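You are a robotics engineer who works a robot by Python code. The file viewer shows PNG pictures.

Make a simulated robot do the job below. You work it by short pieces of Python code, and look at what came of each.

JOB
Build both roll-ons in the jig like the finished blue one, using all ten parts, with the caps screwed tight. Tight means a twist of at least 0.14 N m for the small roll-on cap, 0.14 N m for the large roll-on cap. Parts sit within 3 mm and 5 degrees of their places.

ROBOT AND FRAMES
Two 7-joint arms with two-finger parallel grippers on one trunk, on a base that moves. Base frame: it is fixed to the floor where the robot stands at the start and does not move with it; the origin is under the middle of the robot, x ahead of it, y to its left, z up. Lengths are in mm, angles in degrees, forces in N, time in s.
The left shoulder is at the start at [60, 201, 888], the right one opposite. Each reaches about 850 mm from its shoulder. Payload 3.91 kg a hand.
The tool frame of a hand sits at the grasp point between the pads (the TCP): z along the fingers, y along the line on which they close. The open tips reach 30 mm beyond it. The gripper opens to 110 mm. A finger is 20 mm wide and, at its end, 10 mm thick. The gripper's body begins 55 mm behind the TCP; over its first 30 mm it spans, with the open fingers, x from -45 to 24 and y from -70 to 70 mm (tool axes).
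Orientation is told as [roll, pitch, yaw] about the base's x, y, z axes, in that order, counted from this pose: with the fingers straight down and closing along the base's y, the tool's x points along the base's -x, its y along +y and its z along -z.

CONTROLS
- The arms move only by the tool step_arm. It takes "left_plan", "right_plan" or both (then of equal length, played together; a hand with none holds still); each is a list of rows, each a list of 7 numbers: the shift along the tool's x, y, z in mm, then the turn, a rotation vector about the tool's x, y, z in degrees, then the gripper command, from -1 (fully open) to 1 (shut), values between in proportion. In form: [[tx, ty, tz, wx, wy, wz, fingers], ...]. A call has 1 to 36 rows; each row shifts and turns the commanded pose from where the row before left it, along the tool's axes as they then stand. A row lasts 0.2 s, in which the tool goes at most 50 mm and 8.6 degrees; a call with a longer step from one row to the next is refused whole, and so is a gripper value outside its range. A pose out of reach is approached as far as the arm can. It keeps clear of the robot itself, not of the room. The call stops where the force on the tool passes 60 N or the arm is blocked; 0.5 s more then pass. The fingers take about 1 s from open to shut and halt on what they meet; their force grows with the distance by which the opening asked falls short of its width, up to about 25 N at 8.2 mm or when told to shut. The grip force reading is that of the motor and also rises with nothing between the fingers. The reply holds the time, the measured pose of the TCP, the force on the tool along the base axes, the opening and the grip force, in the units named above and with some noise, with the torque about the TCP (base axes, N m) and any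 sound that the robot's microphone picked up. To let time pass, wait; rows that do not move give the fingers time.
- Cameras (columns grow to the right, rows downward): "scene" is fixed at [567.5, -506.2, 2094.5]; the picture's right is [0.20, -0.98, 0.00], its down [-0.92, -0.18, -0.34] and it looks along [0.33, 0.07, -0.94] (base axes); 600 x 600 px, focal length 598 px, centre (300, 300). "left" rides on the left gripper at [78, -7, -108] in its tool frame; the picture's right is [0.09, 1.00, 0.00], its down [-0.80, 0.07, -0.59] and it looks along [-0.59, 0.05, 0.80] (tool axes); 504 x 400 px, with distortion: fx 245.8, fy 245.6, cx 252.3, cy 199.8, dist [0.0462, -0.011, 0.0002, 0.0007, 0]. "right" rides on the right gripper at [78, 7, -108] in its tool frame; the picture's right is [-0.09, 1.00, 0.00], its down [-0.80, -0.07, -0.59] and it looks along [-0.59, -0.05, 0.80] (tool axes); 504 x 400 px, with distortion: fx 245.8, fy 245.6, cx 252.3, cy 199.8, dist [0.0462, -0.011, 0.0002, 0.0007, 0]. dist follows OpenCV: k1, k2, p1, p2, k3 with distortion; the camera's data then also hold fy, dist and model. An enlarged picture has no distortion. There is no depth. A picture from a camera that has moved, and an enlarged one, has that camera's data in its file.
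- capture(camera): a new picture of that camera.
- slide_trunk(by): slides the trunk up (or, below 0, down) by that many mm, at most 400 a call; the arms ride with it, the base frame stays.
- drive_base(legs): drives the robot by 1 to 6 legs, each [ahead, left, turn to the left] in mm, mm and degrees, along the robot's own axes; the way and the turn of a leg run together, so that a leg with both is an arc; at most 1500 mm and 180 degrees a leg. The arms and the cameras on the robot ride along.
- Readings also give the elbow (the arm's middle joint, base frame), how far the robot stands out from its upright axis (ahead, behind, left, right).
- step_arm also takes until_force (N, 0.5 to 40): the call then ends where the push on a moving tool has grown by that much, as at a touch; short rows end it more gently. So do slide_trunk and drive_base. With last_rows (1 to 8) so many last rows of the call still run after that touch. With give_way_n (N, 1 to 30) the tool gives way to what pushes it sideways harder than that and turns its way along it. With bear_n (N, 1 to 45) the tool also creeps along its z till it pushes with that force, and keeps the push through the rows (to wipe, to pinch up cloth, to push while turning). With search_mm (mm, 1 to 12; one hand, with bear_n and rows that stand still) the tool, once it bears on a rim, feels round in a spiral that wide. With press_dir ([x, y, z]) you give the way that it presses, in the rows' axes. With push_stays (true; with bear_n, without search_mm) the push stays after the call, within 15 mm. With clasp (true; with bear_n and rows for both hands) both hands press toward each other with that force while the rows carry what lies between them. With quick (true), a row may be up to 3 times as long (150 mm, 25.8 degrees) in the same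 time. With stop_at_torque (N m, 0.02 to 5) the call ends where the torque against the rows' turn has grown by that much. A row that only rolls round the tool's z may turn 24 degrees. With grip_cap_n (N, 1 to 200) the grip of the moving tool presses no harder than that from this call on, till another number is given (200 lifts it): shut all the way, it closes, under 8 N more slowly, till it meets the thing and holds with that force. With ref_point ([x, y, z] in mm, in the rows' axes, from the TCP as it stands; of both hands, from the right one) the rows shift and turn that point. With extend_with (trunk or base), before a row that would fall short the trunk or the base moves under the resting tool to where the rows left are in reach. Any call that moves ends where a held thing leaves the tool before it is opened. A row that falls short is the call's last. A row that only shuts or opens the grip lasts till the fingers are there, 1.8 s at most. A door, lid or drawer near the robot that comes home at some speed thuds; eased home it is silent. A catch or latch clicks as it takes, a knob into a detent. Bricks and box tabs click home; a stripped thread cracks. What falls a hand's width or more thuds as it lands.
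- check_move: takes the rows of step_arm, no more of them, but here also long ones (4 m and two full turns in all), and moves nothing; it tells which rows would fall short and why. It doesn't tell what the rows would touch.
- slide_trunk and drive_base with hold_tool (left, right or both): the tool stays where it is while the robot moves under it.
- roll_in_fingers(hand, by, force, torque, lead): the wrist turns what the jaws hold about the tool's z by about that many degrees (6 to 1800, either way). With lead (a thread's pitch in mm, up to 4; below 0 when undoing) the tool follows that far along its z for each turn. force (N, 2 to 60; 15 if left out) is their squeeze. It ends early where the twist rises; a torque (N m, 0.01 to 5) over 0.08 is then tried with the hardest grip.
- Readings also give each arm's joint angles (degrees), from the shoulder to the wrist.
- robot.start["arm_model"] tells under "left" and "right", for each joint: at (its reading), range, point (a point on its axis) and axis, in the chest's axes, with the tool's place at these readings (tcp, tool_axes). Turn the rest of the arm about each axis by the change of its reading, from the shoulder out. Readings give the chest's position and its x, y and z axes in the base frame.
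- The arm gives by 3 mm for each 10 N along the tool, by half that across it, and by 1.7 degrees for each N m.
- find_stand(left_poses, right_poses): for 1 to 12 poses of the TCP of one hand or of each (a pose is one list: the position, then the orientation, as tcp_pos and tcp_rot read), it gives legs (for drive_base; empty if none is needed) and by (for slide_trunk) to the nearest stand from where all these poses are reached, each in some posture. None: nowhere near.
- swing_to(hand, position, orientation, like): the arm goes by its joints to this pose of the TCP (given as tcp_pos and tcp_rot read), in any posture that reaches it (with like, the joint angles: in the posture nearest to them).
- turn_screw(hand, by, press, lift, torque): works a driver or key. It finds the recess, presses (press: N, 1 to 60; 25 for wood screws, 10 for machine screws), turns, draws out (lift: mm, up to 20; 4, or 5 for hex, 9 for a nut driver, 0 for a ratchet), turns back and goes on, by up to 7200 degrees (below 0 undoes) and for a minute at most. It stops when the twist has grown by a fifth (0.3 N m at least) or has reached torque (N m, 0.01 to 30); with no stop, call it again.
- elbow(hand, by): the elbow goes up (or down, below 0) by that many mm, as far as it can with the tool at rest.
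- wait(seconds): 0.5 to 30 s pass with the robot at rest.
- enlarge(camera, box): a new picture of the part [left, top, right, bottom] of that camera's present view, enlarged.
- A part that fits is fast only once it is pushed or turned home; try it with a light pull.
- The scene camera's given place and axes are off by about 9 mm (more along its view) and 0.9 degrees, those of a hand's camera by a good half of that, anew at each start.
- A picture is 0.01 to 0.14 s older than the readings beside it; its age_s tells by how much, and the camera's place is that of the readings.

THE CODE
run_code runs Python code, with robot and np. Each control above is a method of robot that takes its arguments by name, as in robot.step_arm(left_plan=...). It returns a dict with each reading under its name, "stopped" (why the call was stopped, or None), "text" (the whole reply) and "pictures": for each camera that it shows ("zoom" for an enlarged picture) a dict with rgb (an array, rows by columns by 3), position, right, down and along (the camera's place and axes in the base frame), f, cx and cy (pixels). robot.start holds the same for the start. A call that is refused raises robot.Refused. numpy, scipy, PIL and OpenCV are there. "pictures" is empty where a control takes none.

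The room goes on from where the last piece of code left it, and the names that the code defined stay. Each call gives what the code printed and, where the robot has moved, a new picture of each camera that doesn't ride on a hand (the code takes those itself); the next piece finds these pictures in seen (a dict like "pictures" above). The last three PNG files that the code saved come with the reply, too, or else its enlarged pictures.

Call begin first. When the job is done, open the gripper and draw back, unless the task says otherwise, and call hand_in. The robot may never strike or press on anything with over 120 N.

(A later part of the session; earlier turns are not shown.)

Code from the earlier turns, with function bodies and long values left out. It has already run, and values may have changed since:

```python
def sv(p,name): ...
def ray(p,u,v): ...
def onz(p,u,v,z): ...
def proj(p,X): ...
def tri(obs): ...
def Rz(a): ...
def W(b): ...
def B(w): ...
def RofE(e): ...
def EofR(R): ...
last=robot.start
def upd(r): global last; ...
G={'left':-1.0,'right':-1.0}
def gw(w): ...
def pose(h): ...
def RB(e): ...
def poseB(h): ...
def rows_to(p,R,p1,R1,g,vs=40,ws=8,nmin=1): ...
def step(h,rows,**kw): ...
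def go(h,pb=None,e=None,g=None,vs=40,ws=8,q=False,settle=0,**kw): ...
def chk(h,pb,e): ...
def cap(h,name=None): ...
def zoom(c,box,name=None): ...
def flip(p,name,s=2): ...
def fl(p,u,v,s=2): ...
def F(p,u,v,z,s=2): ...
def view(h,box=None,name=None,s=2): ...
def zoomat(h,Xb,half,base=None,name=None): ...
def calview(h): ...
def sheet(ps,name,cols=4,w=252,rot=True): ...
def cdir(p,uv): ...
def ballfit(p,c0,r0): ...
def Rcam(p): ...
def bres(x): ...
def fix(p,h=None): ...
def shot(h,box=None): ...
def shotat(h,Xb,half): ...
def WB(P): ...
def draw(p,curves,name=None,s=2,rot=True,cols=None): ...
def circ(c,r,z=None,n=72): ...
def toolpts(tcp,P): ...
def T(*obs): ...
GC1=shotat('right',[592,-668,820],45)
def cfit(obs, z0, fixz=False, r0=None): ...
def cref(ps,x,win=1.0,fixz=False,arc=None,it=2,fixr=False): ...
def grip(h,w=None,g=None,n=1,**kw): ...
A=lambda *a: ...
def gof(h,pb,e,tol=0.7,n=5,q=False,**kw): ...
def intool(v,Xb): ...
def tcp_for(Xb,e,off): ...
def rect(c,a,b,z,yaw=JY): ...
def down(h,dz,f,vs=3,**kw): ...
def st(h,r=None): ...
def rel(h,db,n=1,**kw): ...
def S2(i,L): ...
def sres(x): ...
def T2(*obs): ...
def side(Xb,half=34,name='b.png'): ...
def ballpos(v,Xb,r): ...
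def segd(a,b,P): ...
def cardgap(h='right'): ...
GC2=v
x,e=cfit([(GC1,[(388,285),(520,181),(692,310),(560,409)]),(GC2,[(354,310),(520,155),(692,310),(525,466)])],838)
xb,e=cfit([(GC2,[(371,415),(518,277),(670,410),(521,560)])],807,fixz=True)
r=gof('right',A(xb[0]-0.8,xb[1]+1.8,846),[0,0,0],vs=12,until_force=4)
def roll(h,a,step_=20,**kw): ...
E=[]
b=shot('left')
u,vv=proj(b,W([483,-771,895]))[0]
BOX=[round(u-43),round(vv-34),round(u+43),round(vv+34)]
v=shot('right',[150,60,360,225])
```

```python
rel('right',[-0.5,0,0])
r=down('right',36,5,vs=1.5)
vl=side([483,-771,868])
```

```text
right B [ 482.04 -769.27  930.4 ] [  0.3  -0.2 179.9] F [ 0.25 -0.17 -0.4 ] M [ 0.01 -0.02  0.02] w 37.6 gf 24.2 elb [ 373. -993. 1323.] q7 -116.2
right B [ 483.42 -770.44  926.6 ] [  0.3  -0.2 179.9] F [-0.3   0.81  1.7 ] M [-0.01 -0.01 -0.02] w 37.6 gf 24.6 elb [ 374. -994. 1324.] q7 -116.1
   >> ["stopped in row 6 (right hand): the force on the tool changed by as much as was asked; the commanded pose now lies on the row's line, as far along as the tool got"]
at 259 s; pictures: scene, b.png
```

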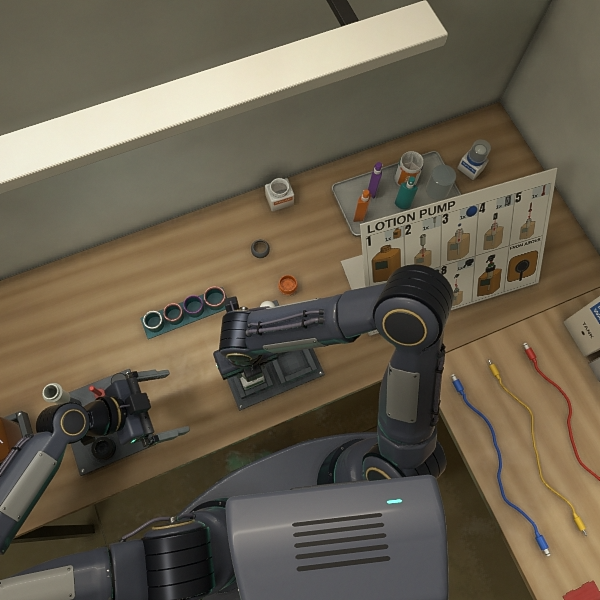

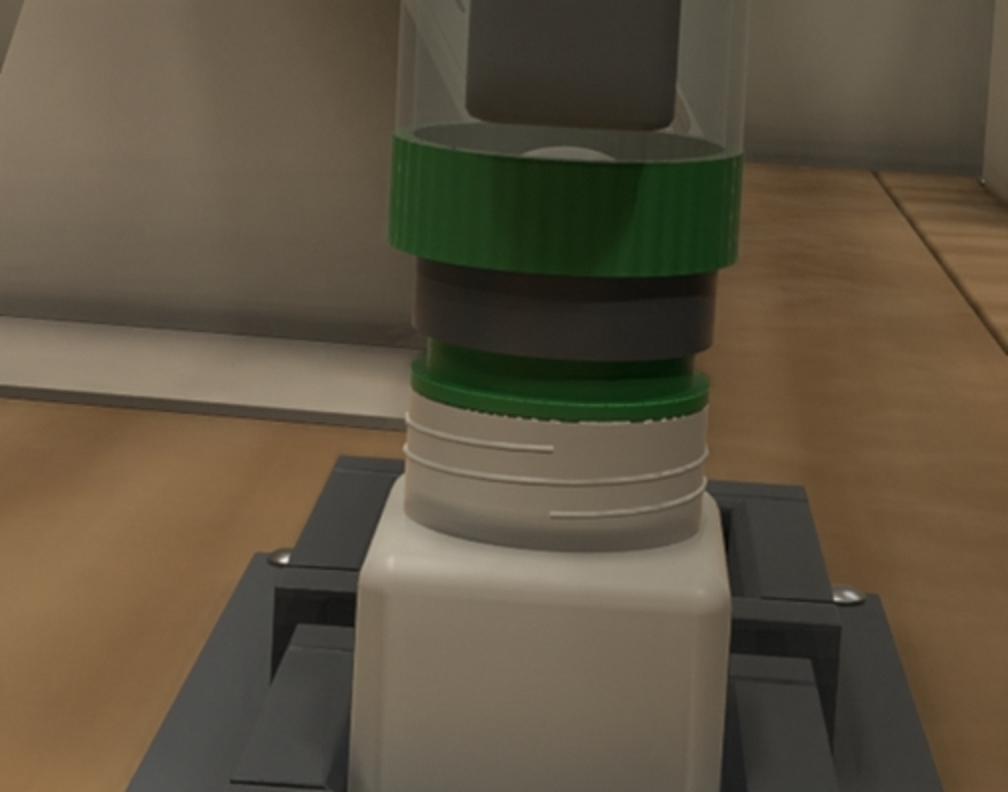

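```python
rel('right',[-0.4,0,-1.5])
r=upd(robot.wait(seconds=1)); st('right',r)
v=shot('right',[190,90,320,192]); flip(v,'a.png')
vl=side([483,-771,868])
```

```text
right B [ 483.01 -770.16  926.4 ] [  0.3  -0.3 179.9] F [ 0.39 -0.5   3.4 ] M [-0.01  0.07  0.03] w 37.6 gf 25.1 elb [ 374. -994. 1324.] q7 -116.0
right B [ 483.06 -770.08  926.3 ] [  0.3  -0.3 179.9] F [-1.25  0.48  3.9 ] M [-0.01  0.09  0.  ] w 37.6 gf 25.2 elb [ 374. -994. 1324.] q7 -116.0
at 260 s; pictures: scene, a.png, b.png
```

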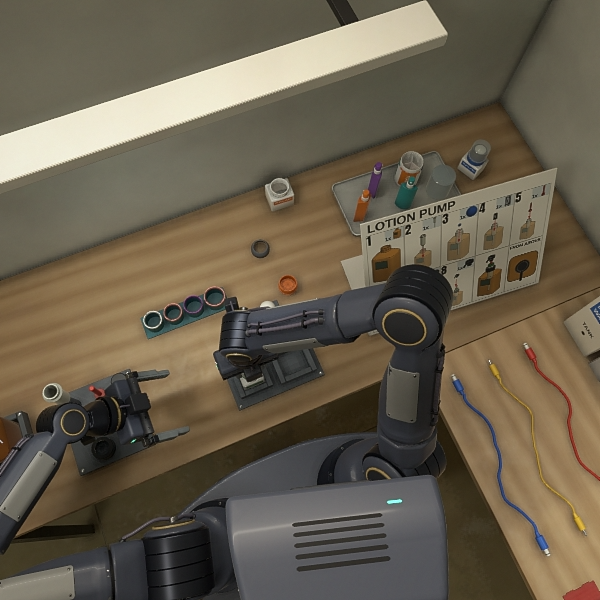

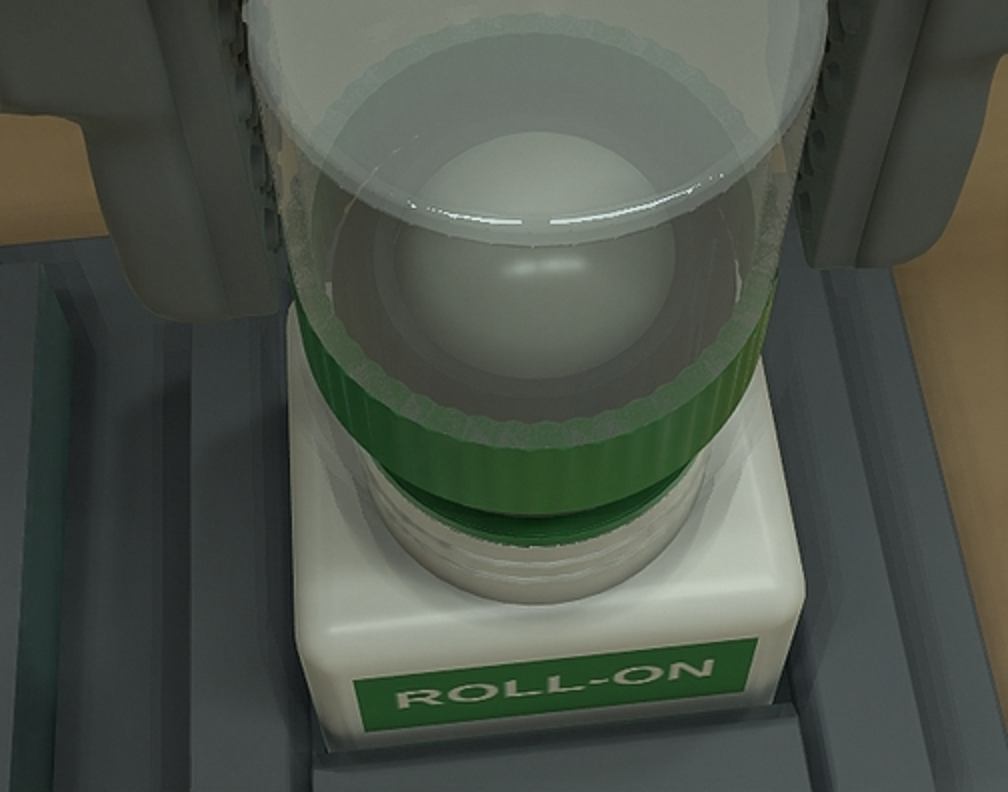

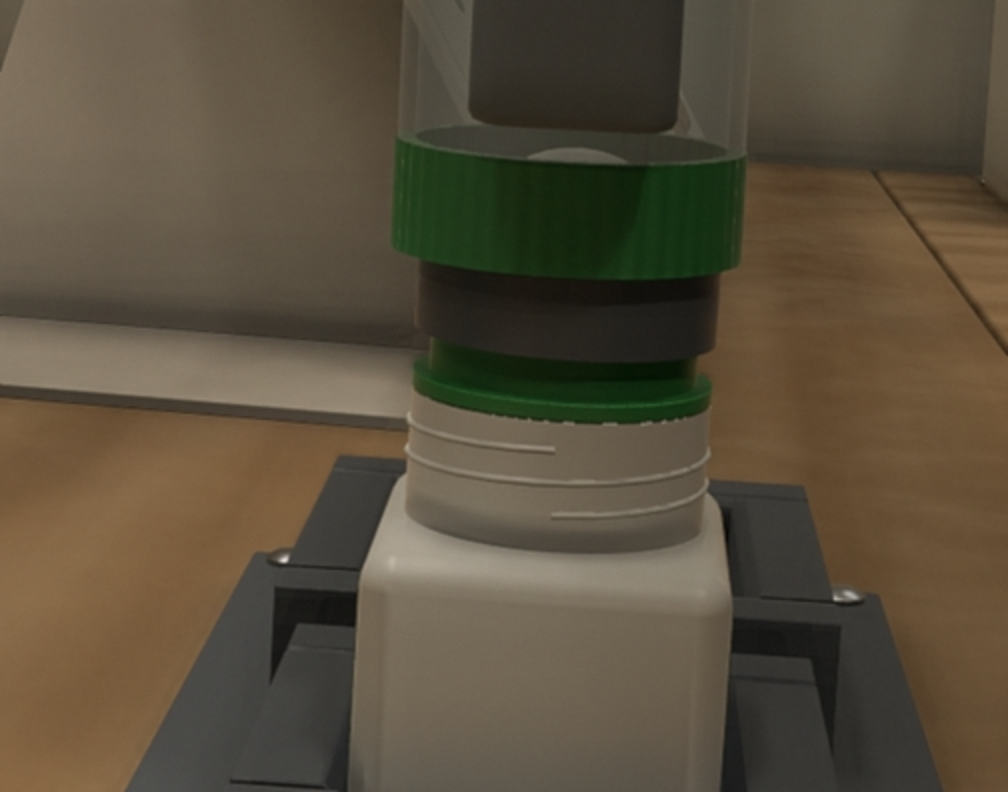

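```python
rel('right',[0,0,3.5])
rel('right',[-0.6,0,0])
vl=side([483,-771,868],name='a.png')
r=down('right',34,5,vs=1.2)
vl=side([483,-771,868])
```

```text
right B [ 481.59 -771.01  928.5 ] [  0.3  -0.2 179.9] F [-0.36  0.36  0.  ] M [0.03 0.01 0.02] w 37.6 gf 25.3 elb [ 371. -994. 1324.] q7 -116.1
right B [ 481.81 -770.32  927.8 ] [  0.3  -0.2 179.9] F [-0.56 -0.47 -0.9 ] M [ 0.01 -0.03  0.02] w 37.6 gf 24.9 elb [ 374. -993. 1324.] q7 -116.0
right B [ 479.99 -769.09  903.7 ] [  0.3  -0.1 179.8] F [ 0.22 -0.39  0.3 ] M [ 0.01 -0.08  0.  ] w 37.6 gf 24.6 elb [ 385. -983. 1316.] q7 -113.6
   >> ["stopped in row 24 (right hand): the force on the tool changed by as much as was asked; the commanded pose now lies on the row's line, as far along as the tool got"]
at 267 s; pictures: scene, a.png, b.png
```

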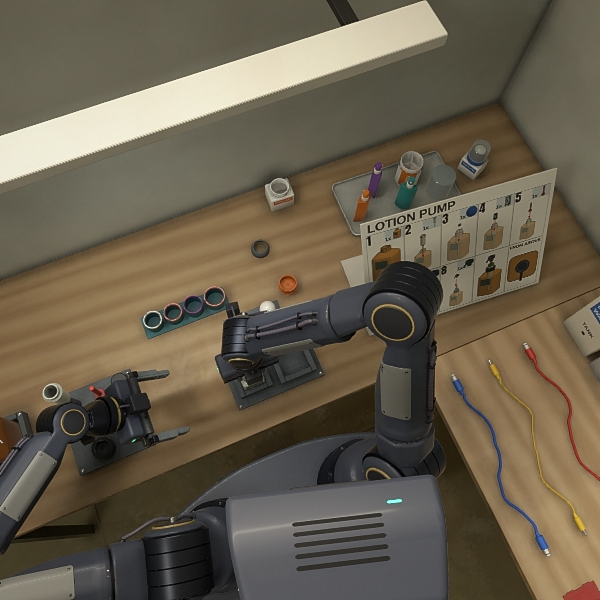

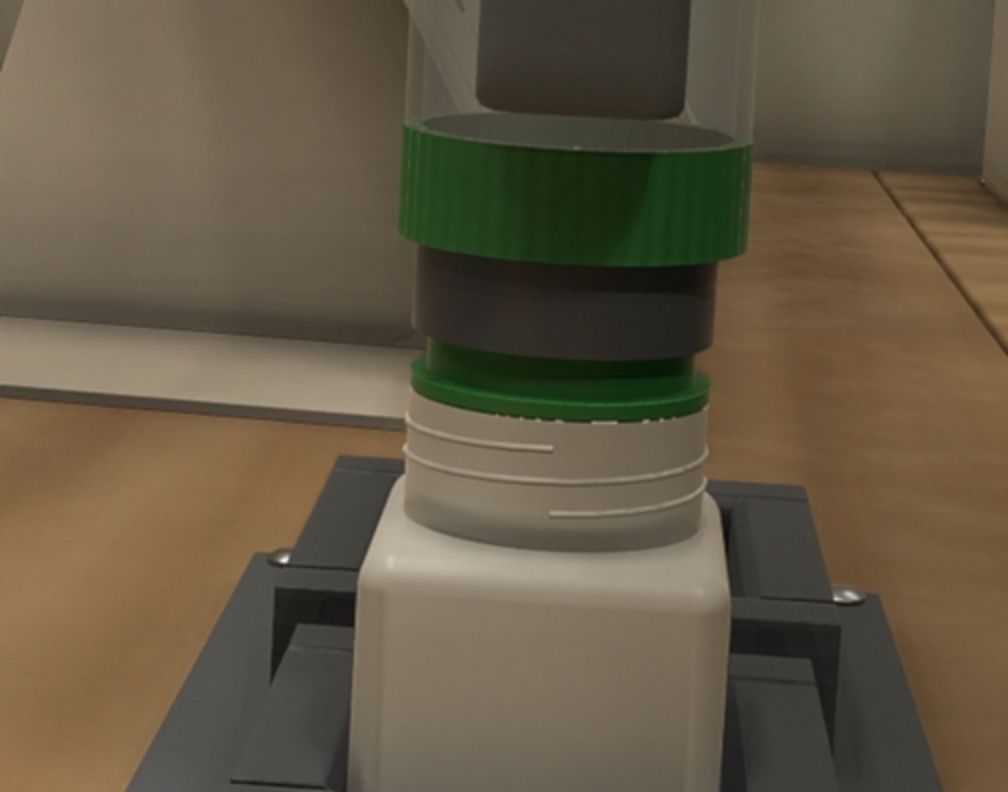

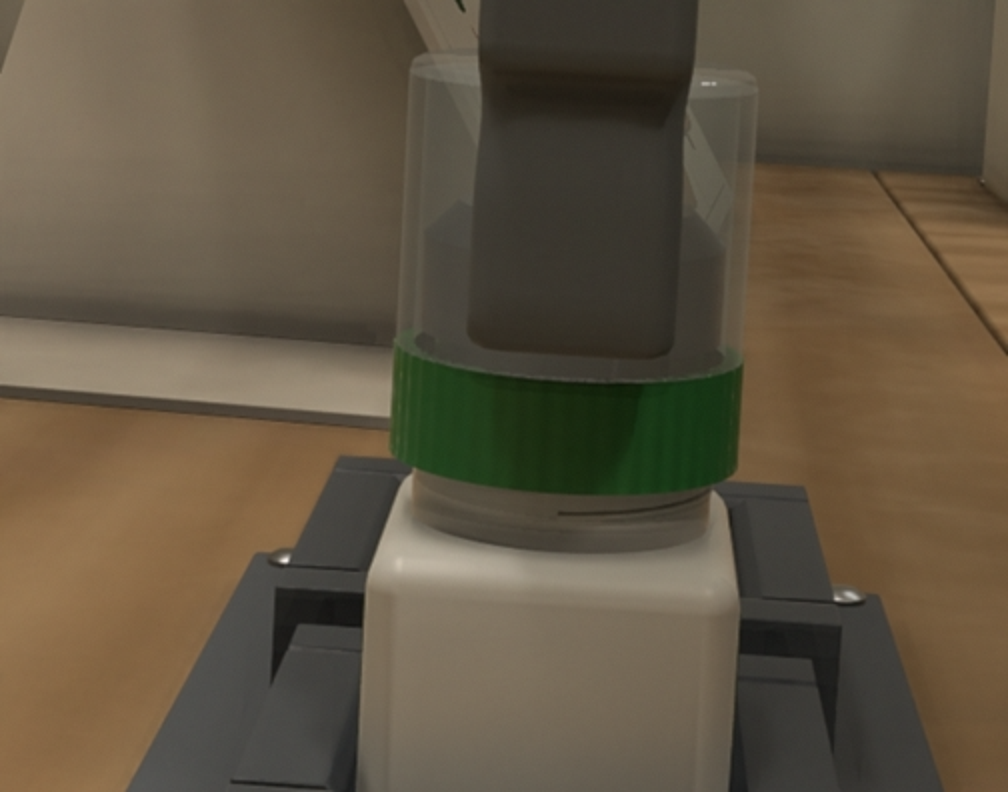

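```python
rel('right',[0.5,0,-1.3])
TOT=0
def twist(h,a,lead=3.6,da=6,tq=0.1):
    n=int(np.ceil(abs(a)/da)); y0=poseB(h)[1][2]
    r=step(h,[[0,0,lead*a/n/360,0,0,a/n,G[h]]]*n,stop_at_torque=tq)
    d=(y0-poseB(h)[1][2]+180)%360-180
    ex=[l for l in r['text'].split('\n') if l.startswith(('heard','stopped'))]
    w=upd(robot.wait(seconds=0.5)); p,e=poseB(h)
    print('turned %.1f'%d,p,e,'F',B(last[h+'_contact_force']),'M',B(last[h+'_moment']),'q7',last[h+'_joint angles'][6],ex)
    return r,d
for i in range(6):
    r,d=twist('right',45); TOT+=d
    if r['stopped'] or np.linalg.norm(last['right_contact_force'])>15: break
print(TOT)
vl=side([483,-771,868])
```

```text
right B [ 480.29 -769.18  903.6 ] [  0.2  -0.2 179.9] F [-0.78 -0.08  4.9 ] M [0.05 0.02 0.  ] w 37.6 gf 24.6 elb [ 384. -986. 1314.] q7 -113.9
turned 44.7 [ 480.17 -771.51  903.3 ] [  0.1   0.1 135.1] F [-0.86 -0.74  3.4 ] M [ 0.02 -0.05  0.01] q7 -74.7 []
turned 44.9 [ 480.09 -771.09  902.9 ] [-0.2  0.3 90. ] F [1.11 0.94 3.  ] M [ 0.11 -0.06  0.02] q7 -36.0 []
turned 44.9 [ 481.18 -770.01  901.6 ] [-0.5 -0.3 45.1] F [2.11 0.27 4.1 ] M [-0.01 -0.1   0.01] q7 1.3 []
turned 44.8 [ 482.04 -769.63  900.4 ] [-0.3 -0.1  0.2] F [ 0.5 -0.7  7.6] M [0.02 0.08 0.01] q7 34.9 []
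turned 44.9 [ 481.71 -769.77  899.9 ] [ -0.2  -0.3 -44.7] F [ 1.85 -2.45  8.1 ] M [ 0.02 -0.08  0.02] q7 69.1 []
turned 45.0 [ 481.62 -770.79  900.4 ] [ -0.2  -0.2 -89.7] F [-0.93 -2.27  7.5 ] M [ 0.03 -0.02  0.04] q7 102.2 []
269.2
at 282 s; pictures: scene, b.png
```

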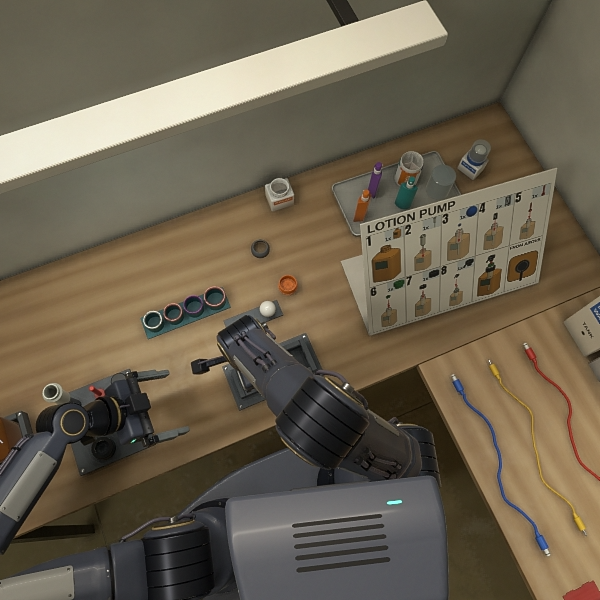

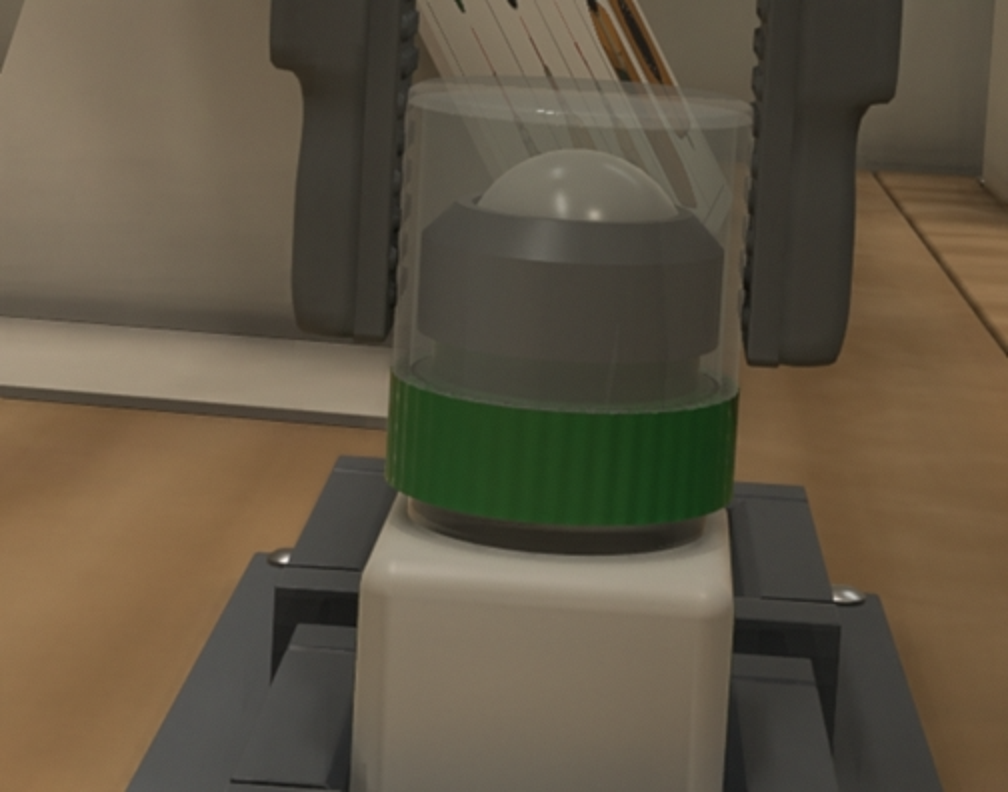

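```python
for i in range(2):
    r,d=twist('right',35,lead=3.0,da=4); TOT+=d
    if r['stopped'] or np.linalg.norm(last['right_contact_force'])>15: break
print(TOT); st('right')
vl=side([483,-771,868])
```

```text
turned 35.1 [ 481.4 -770.4  900. ] [   0.2   -0.2 -124.8] F [-1.15 -2.6   8.1 ] M [0.03 0.11 0.04] q7 128.5 []
turned 34.8 [ 481.12 -770.1   899.  ] [   0.2    0.1 -159.7] F [-0.67 -0.27  7.1 ] M [0.01 0.01 0.05] q7 154.5 []
339.09999999999997
right B [ 481.12 -770.1   899.  ] [   0.2    0.1 -159.7] F [-0.67 -0.27  7.1 ] M [0.01 0.01 0.05] w 37.6 gf 25.1 elb [ 246. -751. 1309.] q7 154.5
at 288 s; pictures: scene, b.png
```

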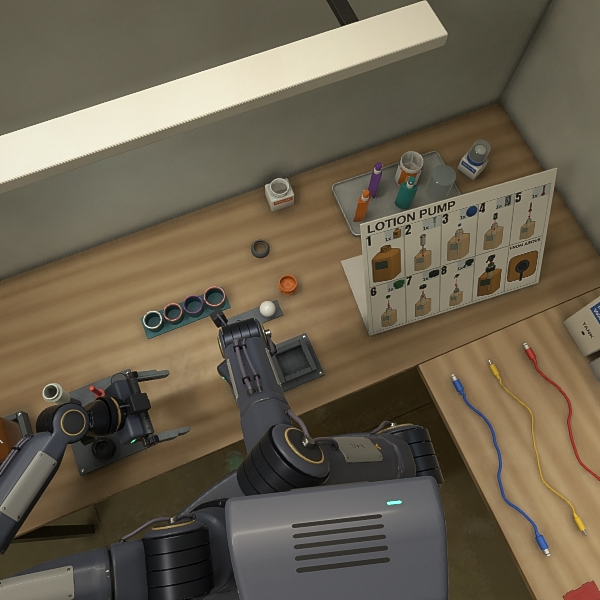

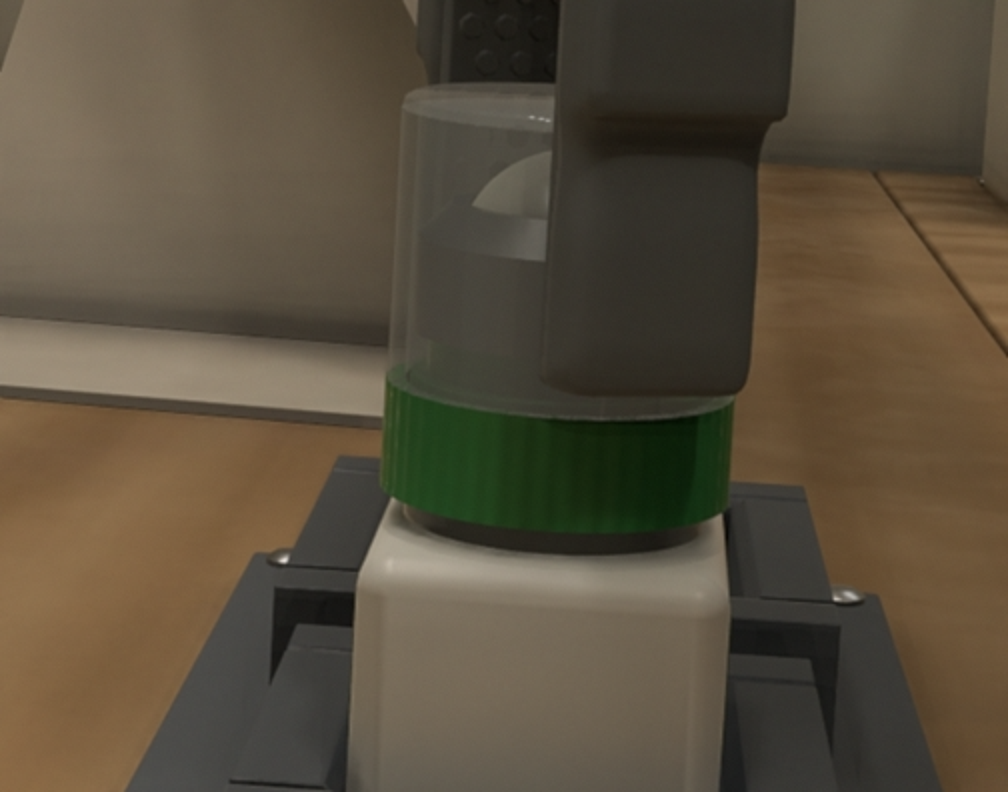

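```python
rel('right',[0,0,1.8])
grip('right',56)
roll('right',-250,step_=15)
grip('right',g=1); grip('right',g=1,n=2)
rel('right',[0,0,-1])
for i in range(5):
    r,d=twist('right',30,lead=3.6,da=3,tq=0.08); TOT+=d
    if r['stopped'] or np.linalg.norm(last['right_contact_force'])>15 or B(last['right_moment'])[2]>0.1: break
print(TOT); st('right')
vl=side([483,-771,868])
```

```text
right B [ 481.4  -770.04  899.1 ] [   0.1    0.  -159.7] F [-0.97  0.53  2.1 ] M [ 0.05  0.02 -0.03] w 37.6 gf 24.9 elb [ 246. -751. 1309.] q7 154.4
right B [ 480.98 -769.76  898.6 ] [   0.    -0.2 -159.8] F [-0.19 -0.11 -0.5 ] M [-0.   -0.02 -0.02] w 55.7 gf 0.0 elb [ 246. -751. 1309.] q7 154.5
right B [ 480.49 -769.43  899.3 ] [-0.2  0.5 90.3] F [ 0.64 -0.31  0.2 ] M [-0.02 -0.01 -0.01] w 55.7 gf 0.0 elb [ 357. -940. 1336.] q7 -36.4
right B [ 480.79 -769.15  899.  ] [-0.1  0.4 90.3] F [-0.35  1.08 -0.3 ] M [ 0.02 -0.   -0.02] w 37.6 gf 24.8 elb [ 353. -940. 1335.] q7 -36.4
right B [ 480.79 -769.15  899.  ] [-0.1  0.4 90.3] F [-0.06 -0.08  0.5 ] M [-0.03 -0.03  0.  ] w 37.6 gf 24.7 elb [ 353. -940. 1335.] q7 -36.4
right B [ 480.77 -769.01  899.6 ] [-0.2  0.4 90.3] F [-0.2  -0.47  1.  ] M [ 0.    0.   -0.01] w 37.6 gf 25.4 elb [ 353. -940. 1335.] q7 -36.4
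turned 30.1 [ 479.63 -768.73  898.5 ] [-0.5  0.1 60.3] F [ 1.3  -0.76  1.6 ] M [-0.02 -0.07  0.03] q7 -11.7 []
turned 29.5 [ 481.57 -769.79  898.1 ] [-0.4 -0.1 30.6] F [ 0.74 -0.86  1.1 ] M [ 0.03 -0.08  0.04] q7 12.3 []
turned 30.1 [ 481.59 -769.93  898.  ] [-0.4 -0.3  0.7] F [ 1.99 -0.62  0.4 ] M [ 0.05 -0.07  0.05] q7 35.7 []
turned 30.1 [ 482.65 -770.16  897.9 ] [ -0.2  -0.2 -29.4] F [ 0.39 -0.14  0.  ] M [-0.   -0.07  0.04] q7 57.2 []
turned 29.8 [ 481.35 -769.4   898.3 ] [ -0.2  -0.5 -59.3] F [ 1.36  0.41 -0.3 ] M [-0.03 -0.06  0.02] q7 79.7 []
488.6999999999999
right B [ 481.35 -769.4   898.3 ] [ -0.2  -0.5 -59.3] F [ 1.36  0.41 -0.3 ] M [-0.03 -0.06  0.02] w 37.6 gf 24.9 elb [ 292. -839. 1343.] q7 79.7
at 310 s; pictures: scene, b.png
```

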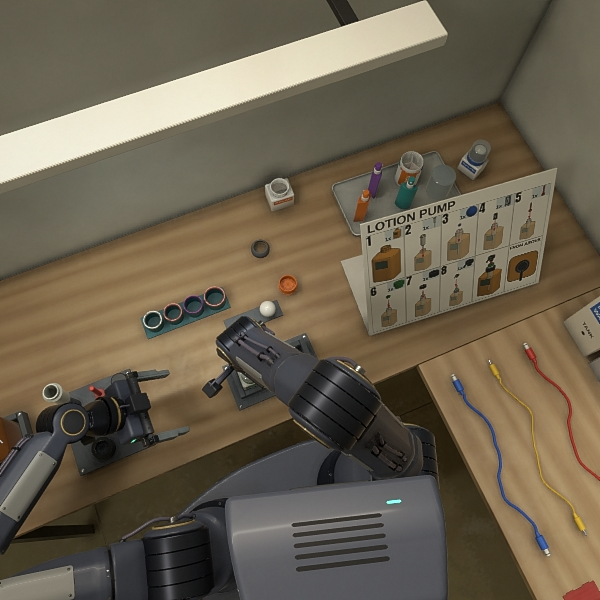

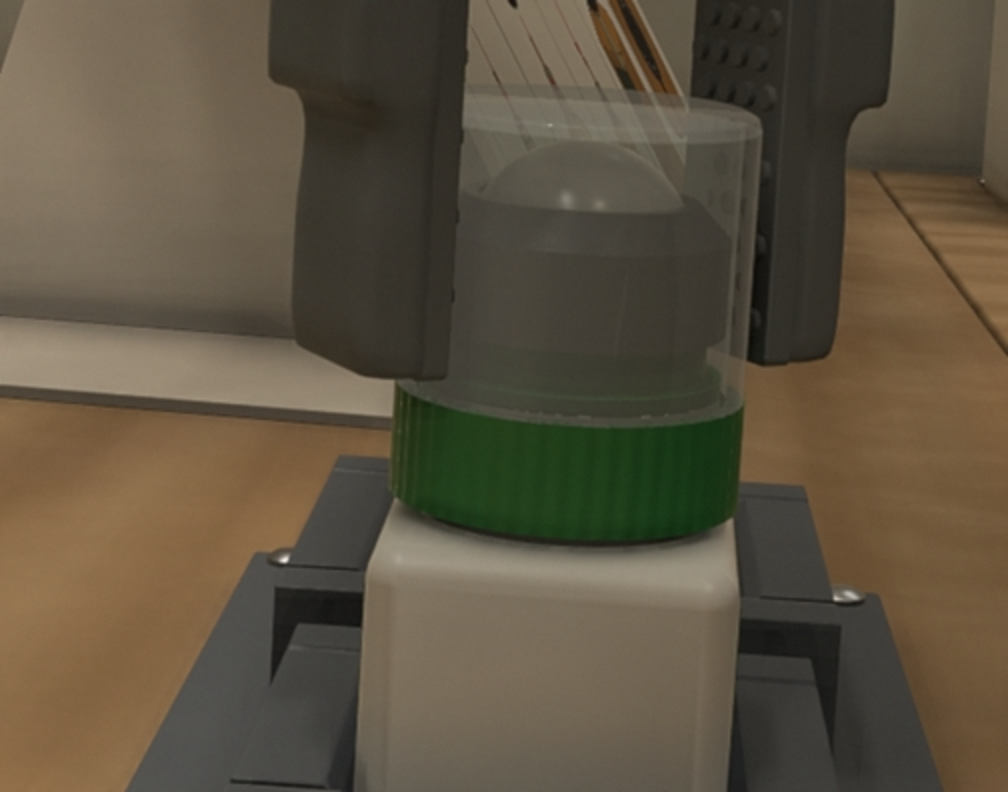

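```python
rel('right',[0,0,-2.2])
for i in range(6):
    r,d=twist('right',15,lead=4,da=1.5,tq=0.08); TOT+=d
    if r['stopped'] or np.linalg.norm(last['right_contact_force'])>15 or B(last['right_moment'])[2]>0.1: break
print(TOT); st('right')
vl=side([483,-771,868])
```

```text
right B [ 482.4  -769.99  896.1 ] [ -0.1  -0.5 -59.2] F [ 0.35 -1.8   4.1 ] M [-0.01 -0.04  0.04] w 37.6 gf 25.5 elb [ 293. -836. 1340.] q7 79.6
turned 15.3 [ 482.42 -770.49  895.8 ] [  0.1  -0.2 -74.6] F [ 0.38 -2.3   4.  ] M [ 0.   -0.01  0.03] q7 90.6 []
turned 14.7 [ 482.56 -770.47  895.7 ] [  0.   -0.3 -89.3] F [ 0.1  -2.36  4.3 ] M [-0.01 -0.05  0.08] q7 101.6 []
turned 7.5 [ 482.2 -770.1  895.9] [  0.3  -0.7 -96.7] F [ 1.18 -1.64  1.  ] M [-0.06 -0.01  0.06] q7 107.5 ['stopped in row 6 (right hand): the torque grew by the amount asked; the commanded pose is now the measured one']
526.1999999999998
right B [ 482.2 -770.1  895.9] [  0.3  -0.7 -96.7] F [ 1.18 -1.64  1.  ] M [-0.06 -0.01  0.06] w 37.6 gf 24.5 elb [ 270. -807. 1335.] q7 107.5
at 319 s; pictures: scene, b.png
```

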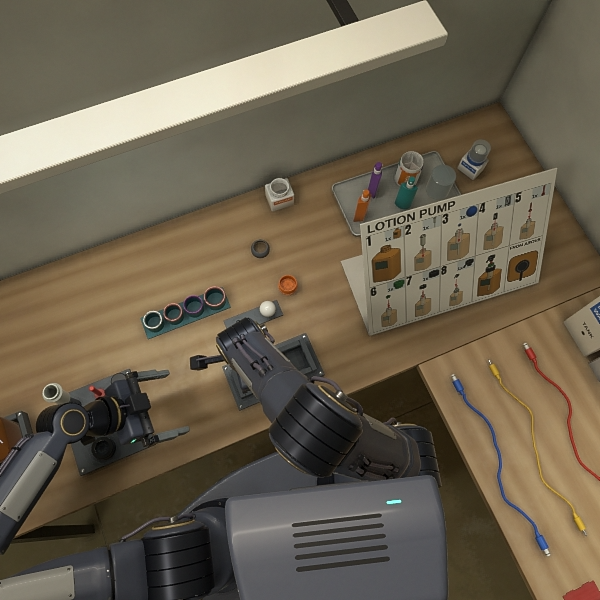

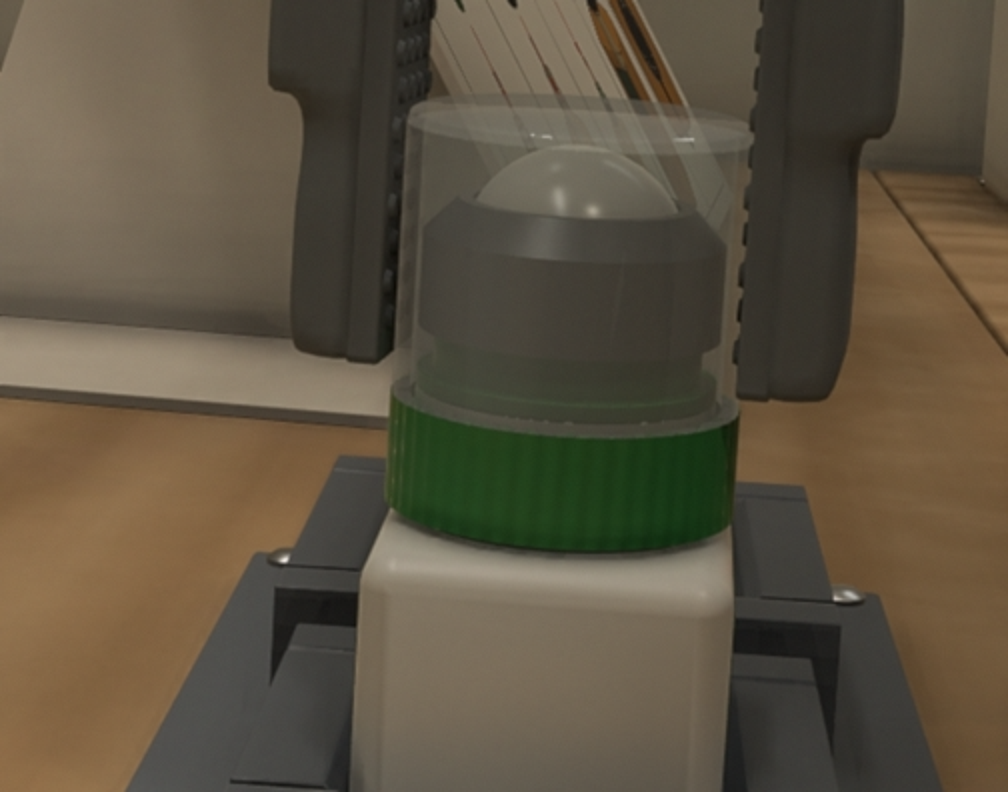

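```python
def meanM(h,n=3):
    M=[]
    for i in range(n): upd(robot.wait(seconds=0.5)); M.append(pose(h)[1].T@np.array(last[h+'_moment']))
    return -np.mean(M,0)[2]
def tighten(h,goal=0.21,da=1.5,nmax=25):
    for i in range(nmax):
        r=step(h,[[0,0,0.01,0,0,da/2,G[h]]]*2+[[0,0,0,0,0,0,G[h]]]); m=meanM(h)
        print('yaw %.1f torque %.3f'%(poseB(h)[1][2],m),'F',B(last[h+'_contact_force']),[l for l in r['text'].split('\n') if l.startswith(('heard','stopped'))])
        if m>=goal or r['stopped'] or 'heard' in r['text']: break
rel('right',[0,0,-0.8])
tighten('right',nmax=14)
vl=side([483,-771,868])
```

```text
right B [ 482.2 -770.1  895.9] [  0.3  -0.7 -96.7] F [ 1.1  -0.87  1.7 ] M [-0.05 -0.05  0.04] w 37.6 gf 25.0 elb [ 270. -807. 1335.] q7 107.5
yaw -98.1 torque 0.177 F [ 0.82 -2.    1.9 ] []
yaw -99.2 torque 0.183 F [ 0.49 -1.06  1.4 ] []
yaw -100.8 torque 0.186 F [ 1.24 -1.56  2.4 ] []
yaw -102.4 torque 0.195 F [0.45 1.38 0.5 ] []
yaw -103.9 torque 0.203 F [-0.34 -0.5   1.8 ] []
yaw -105.3 torque 0.209 F [ 0.79 -2.22  1.7 ] []
yaw -106.6 torque 0.257 F [-0.23 -0.69  2.  ] []
at 335 s; pictures: scene, b.png
```

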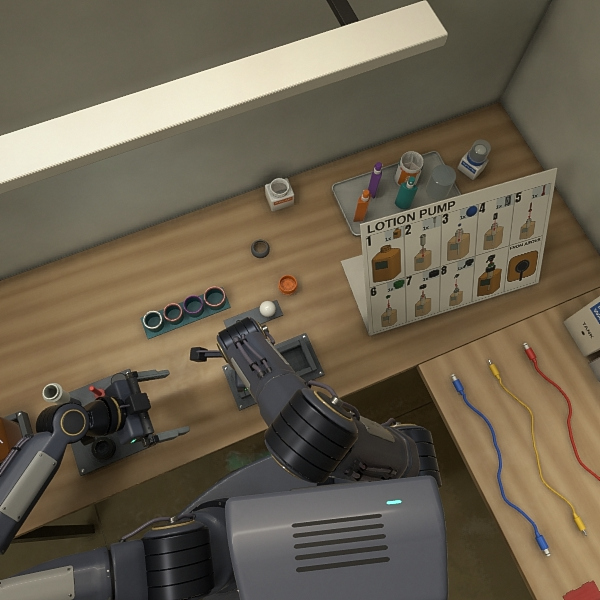

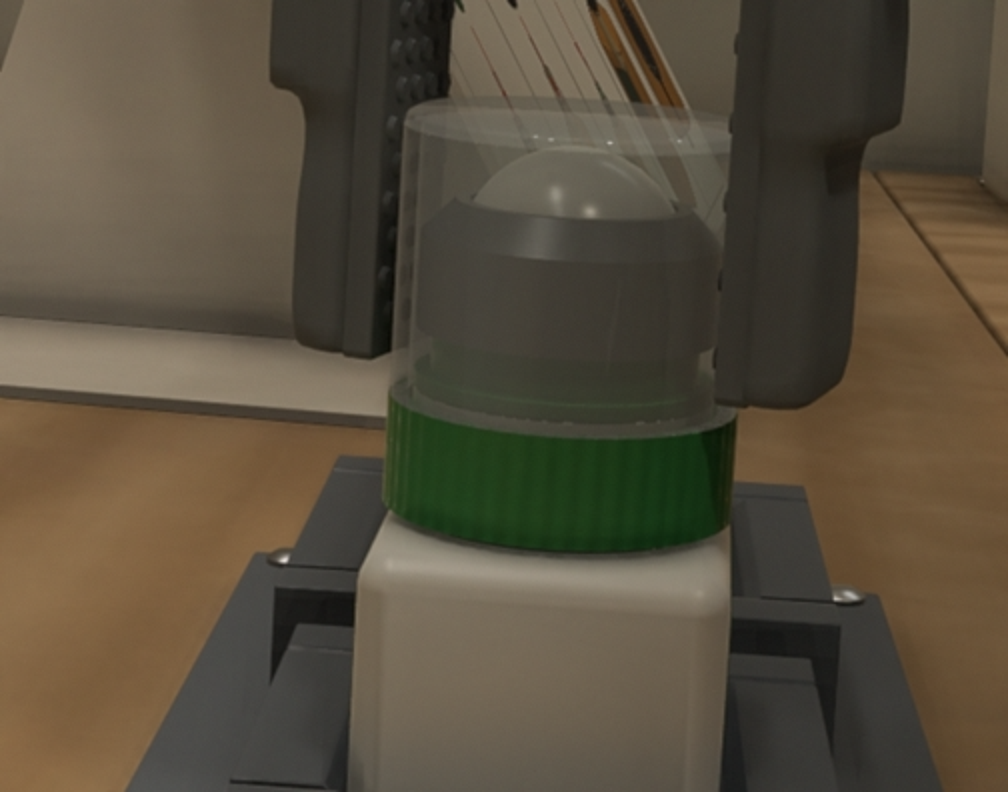

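```python
r=step('right',[[0,0,0,0,0,-0.6,G['right']]]*2+[[0,0,0,0,0,0,G['right']]]); print(meanM('right'))
grip('right',60)
rel('right',[0,0,60],n=3)
roll('right',-105,step_=15)
v=shotat('right',[483,-771,850],65); flip(v,'a.png'); VS=v
vl=side([483,-771,862],half=40)
```

```text
0.010372290434359261
right B [ 481.68 -769.27  896.6 ] [   0.5   -0.6 -105.8] F [ 0.69  0.13 -1.  ] M [ 0.01 -0.02  0.  ] w 59.8 gf 0.0 elb [ 265. -795. 1331.] q7 114.3
right B [ 482.31 -771.38  956.1 ] [   0.5   -0.6 -105.8] F [ 0.17 -0.11  0.3 ] M [ 0.01 -0.01  0.01] w 59.8 gf 0.0 elb [ 236. -822. 1347.] q7 118.6
right B [ 481.34 -770.85  956.6 ] [-0.4 -0.4 -1.1] F [-0.17 -0.61  0.1 ] M [-0.01  0.02  0.  ] w 59.8 gf 0.0 elb [ 281. -906. 1360.] q7 36.1
at 341 s; pictures: scene, a.png, b.png
```

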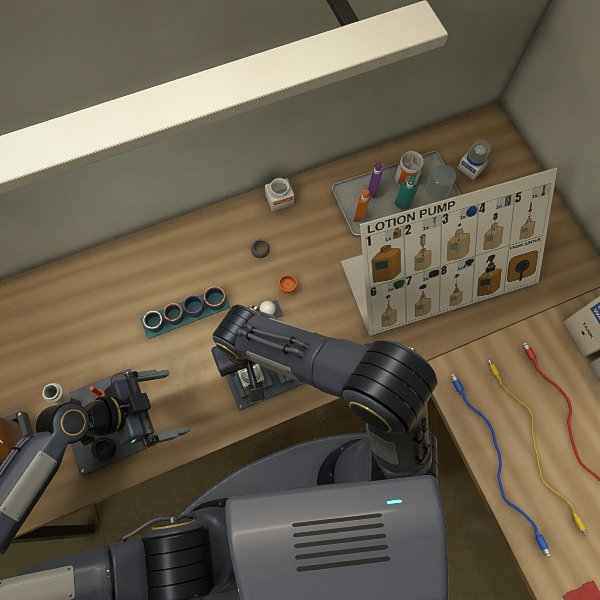

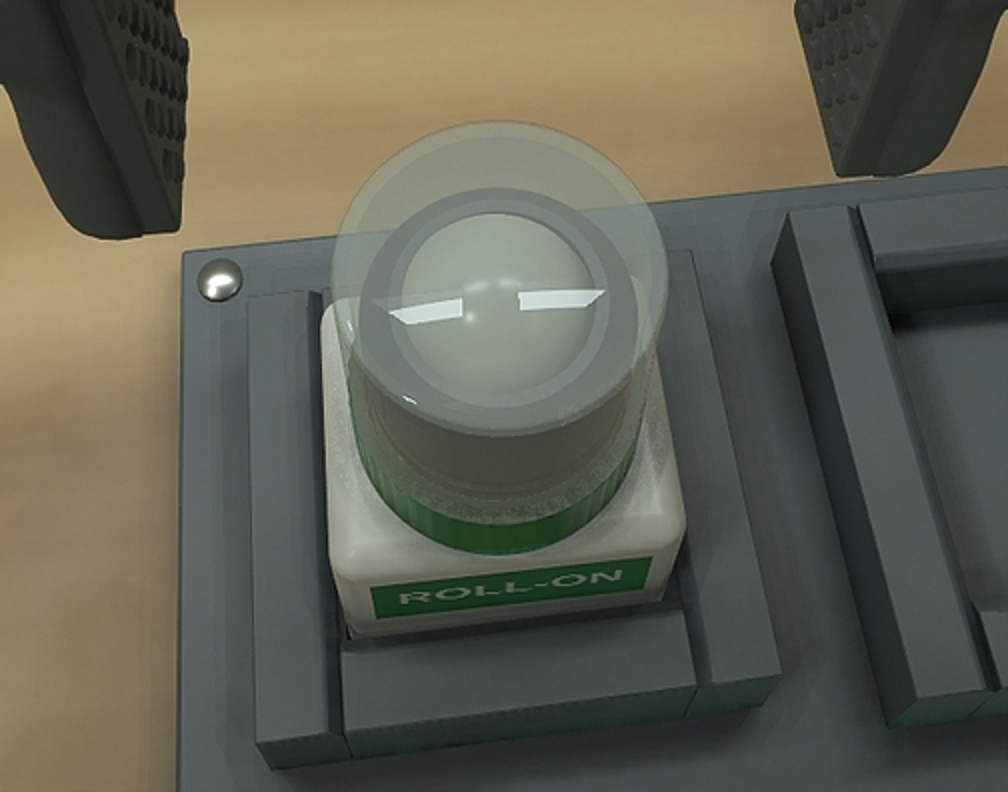

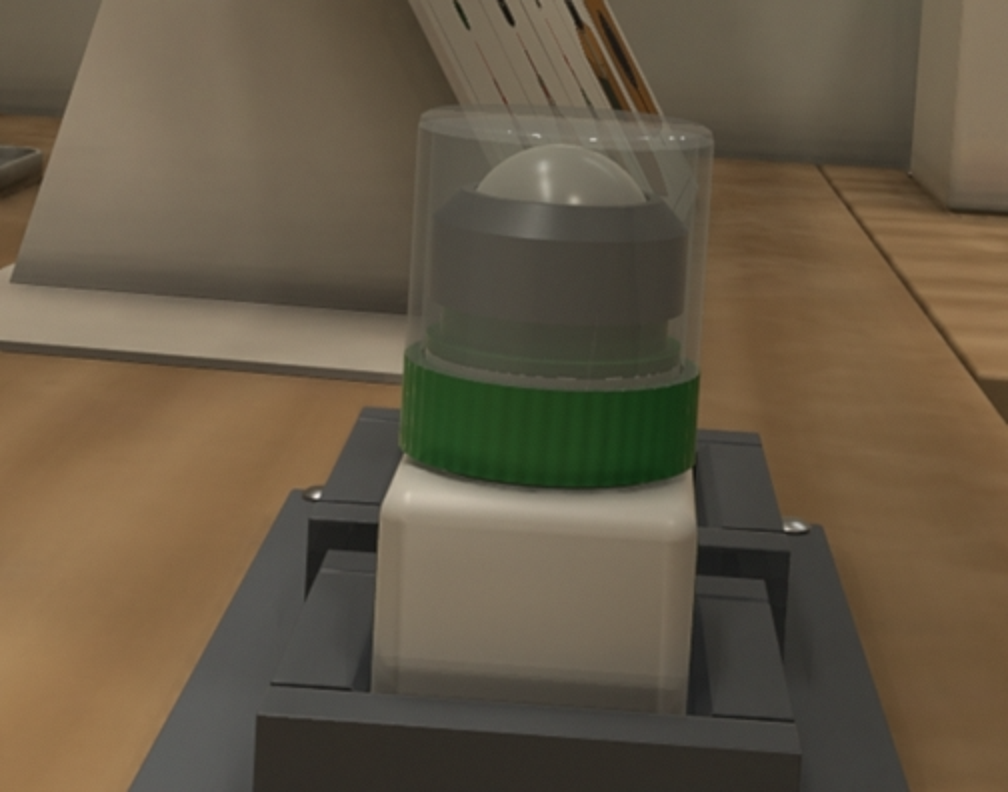

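```python
go('right',A(600,-880,980),[0,-10,0],q=True,g=-1)
gof('right',A(820,-985,930),[0,-15,0],n=1); cardgap()
LB1=shotat('right',[866,-990,840],60); flip(LB1,'a.png'); flip(shot('right'),'c.png')
gof('right',A(760,-985,905),[0,-30,0],n=1); cardgap()
LB2=shotat('right',[866,-990,840],50); flip(LB2,'b.png')
```

```text
right B [ 821.14 -984.36  930.  ] [ -0.1 -15.3  -0.1] F [-0.06 -0.08 -0.2 ] M [-0.01  0.01  0.01] w 109.3 gf 0.1 elb [ 470. -967. 1235.] q7 -4.1
axis to card: forearm 143 hand 173
right B [ 759.08 -985.69  905.4 ] [  0.3 -29.7  -0.3] F [-0.27  1.03  0.2 ] M [-0.    0.05  0.02] w 109.3 gf 0.0 elb [ 418. -977. 1290.] q7 -5.0
axis to card: forearm 88 hand 88
at 347 s; pictures: scene, a.png, c.png, b.png
```

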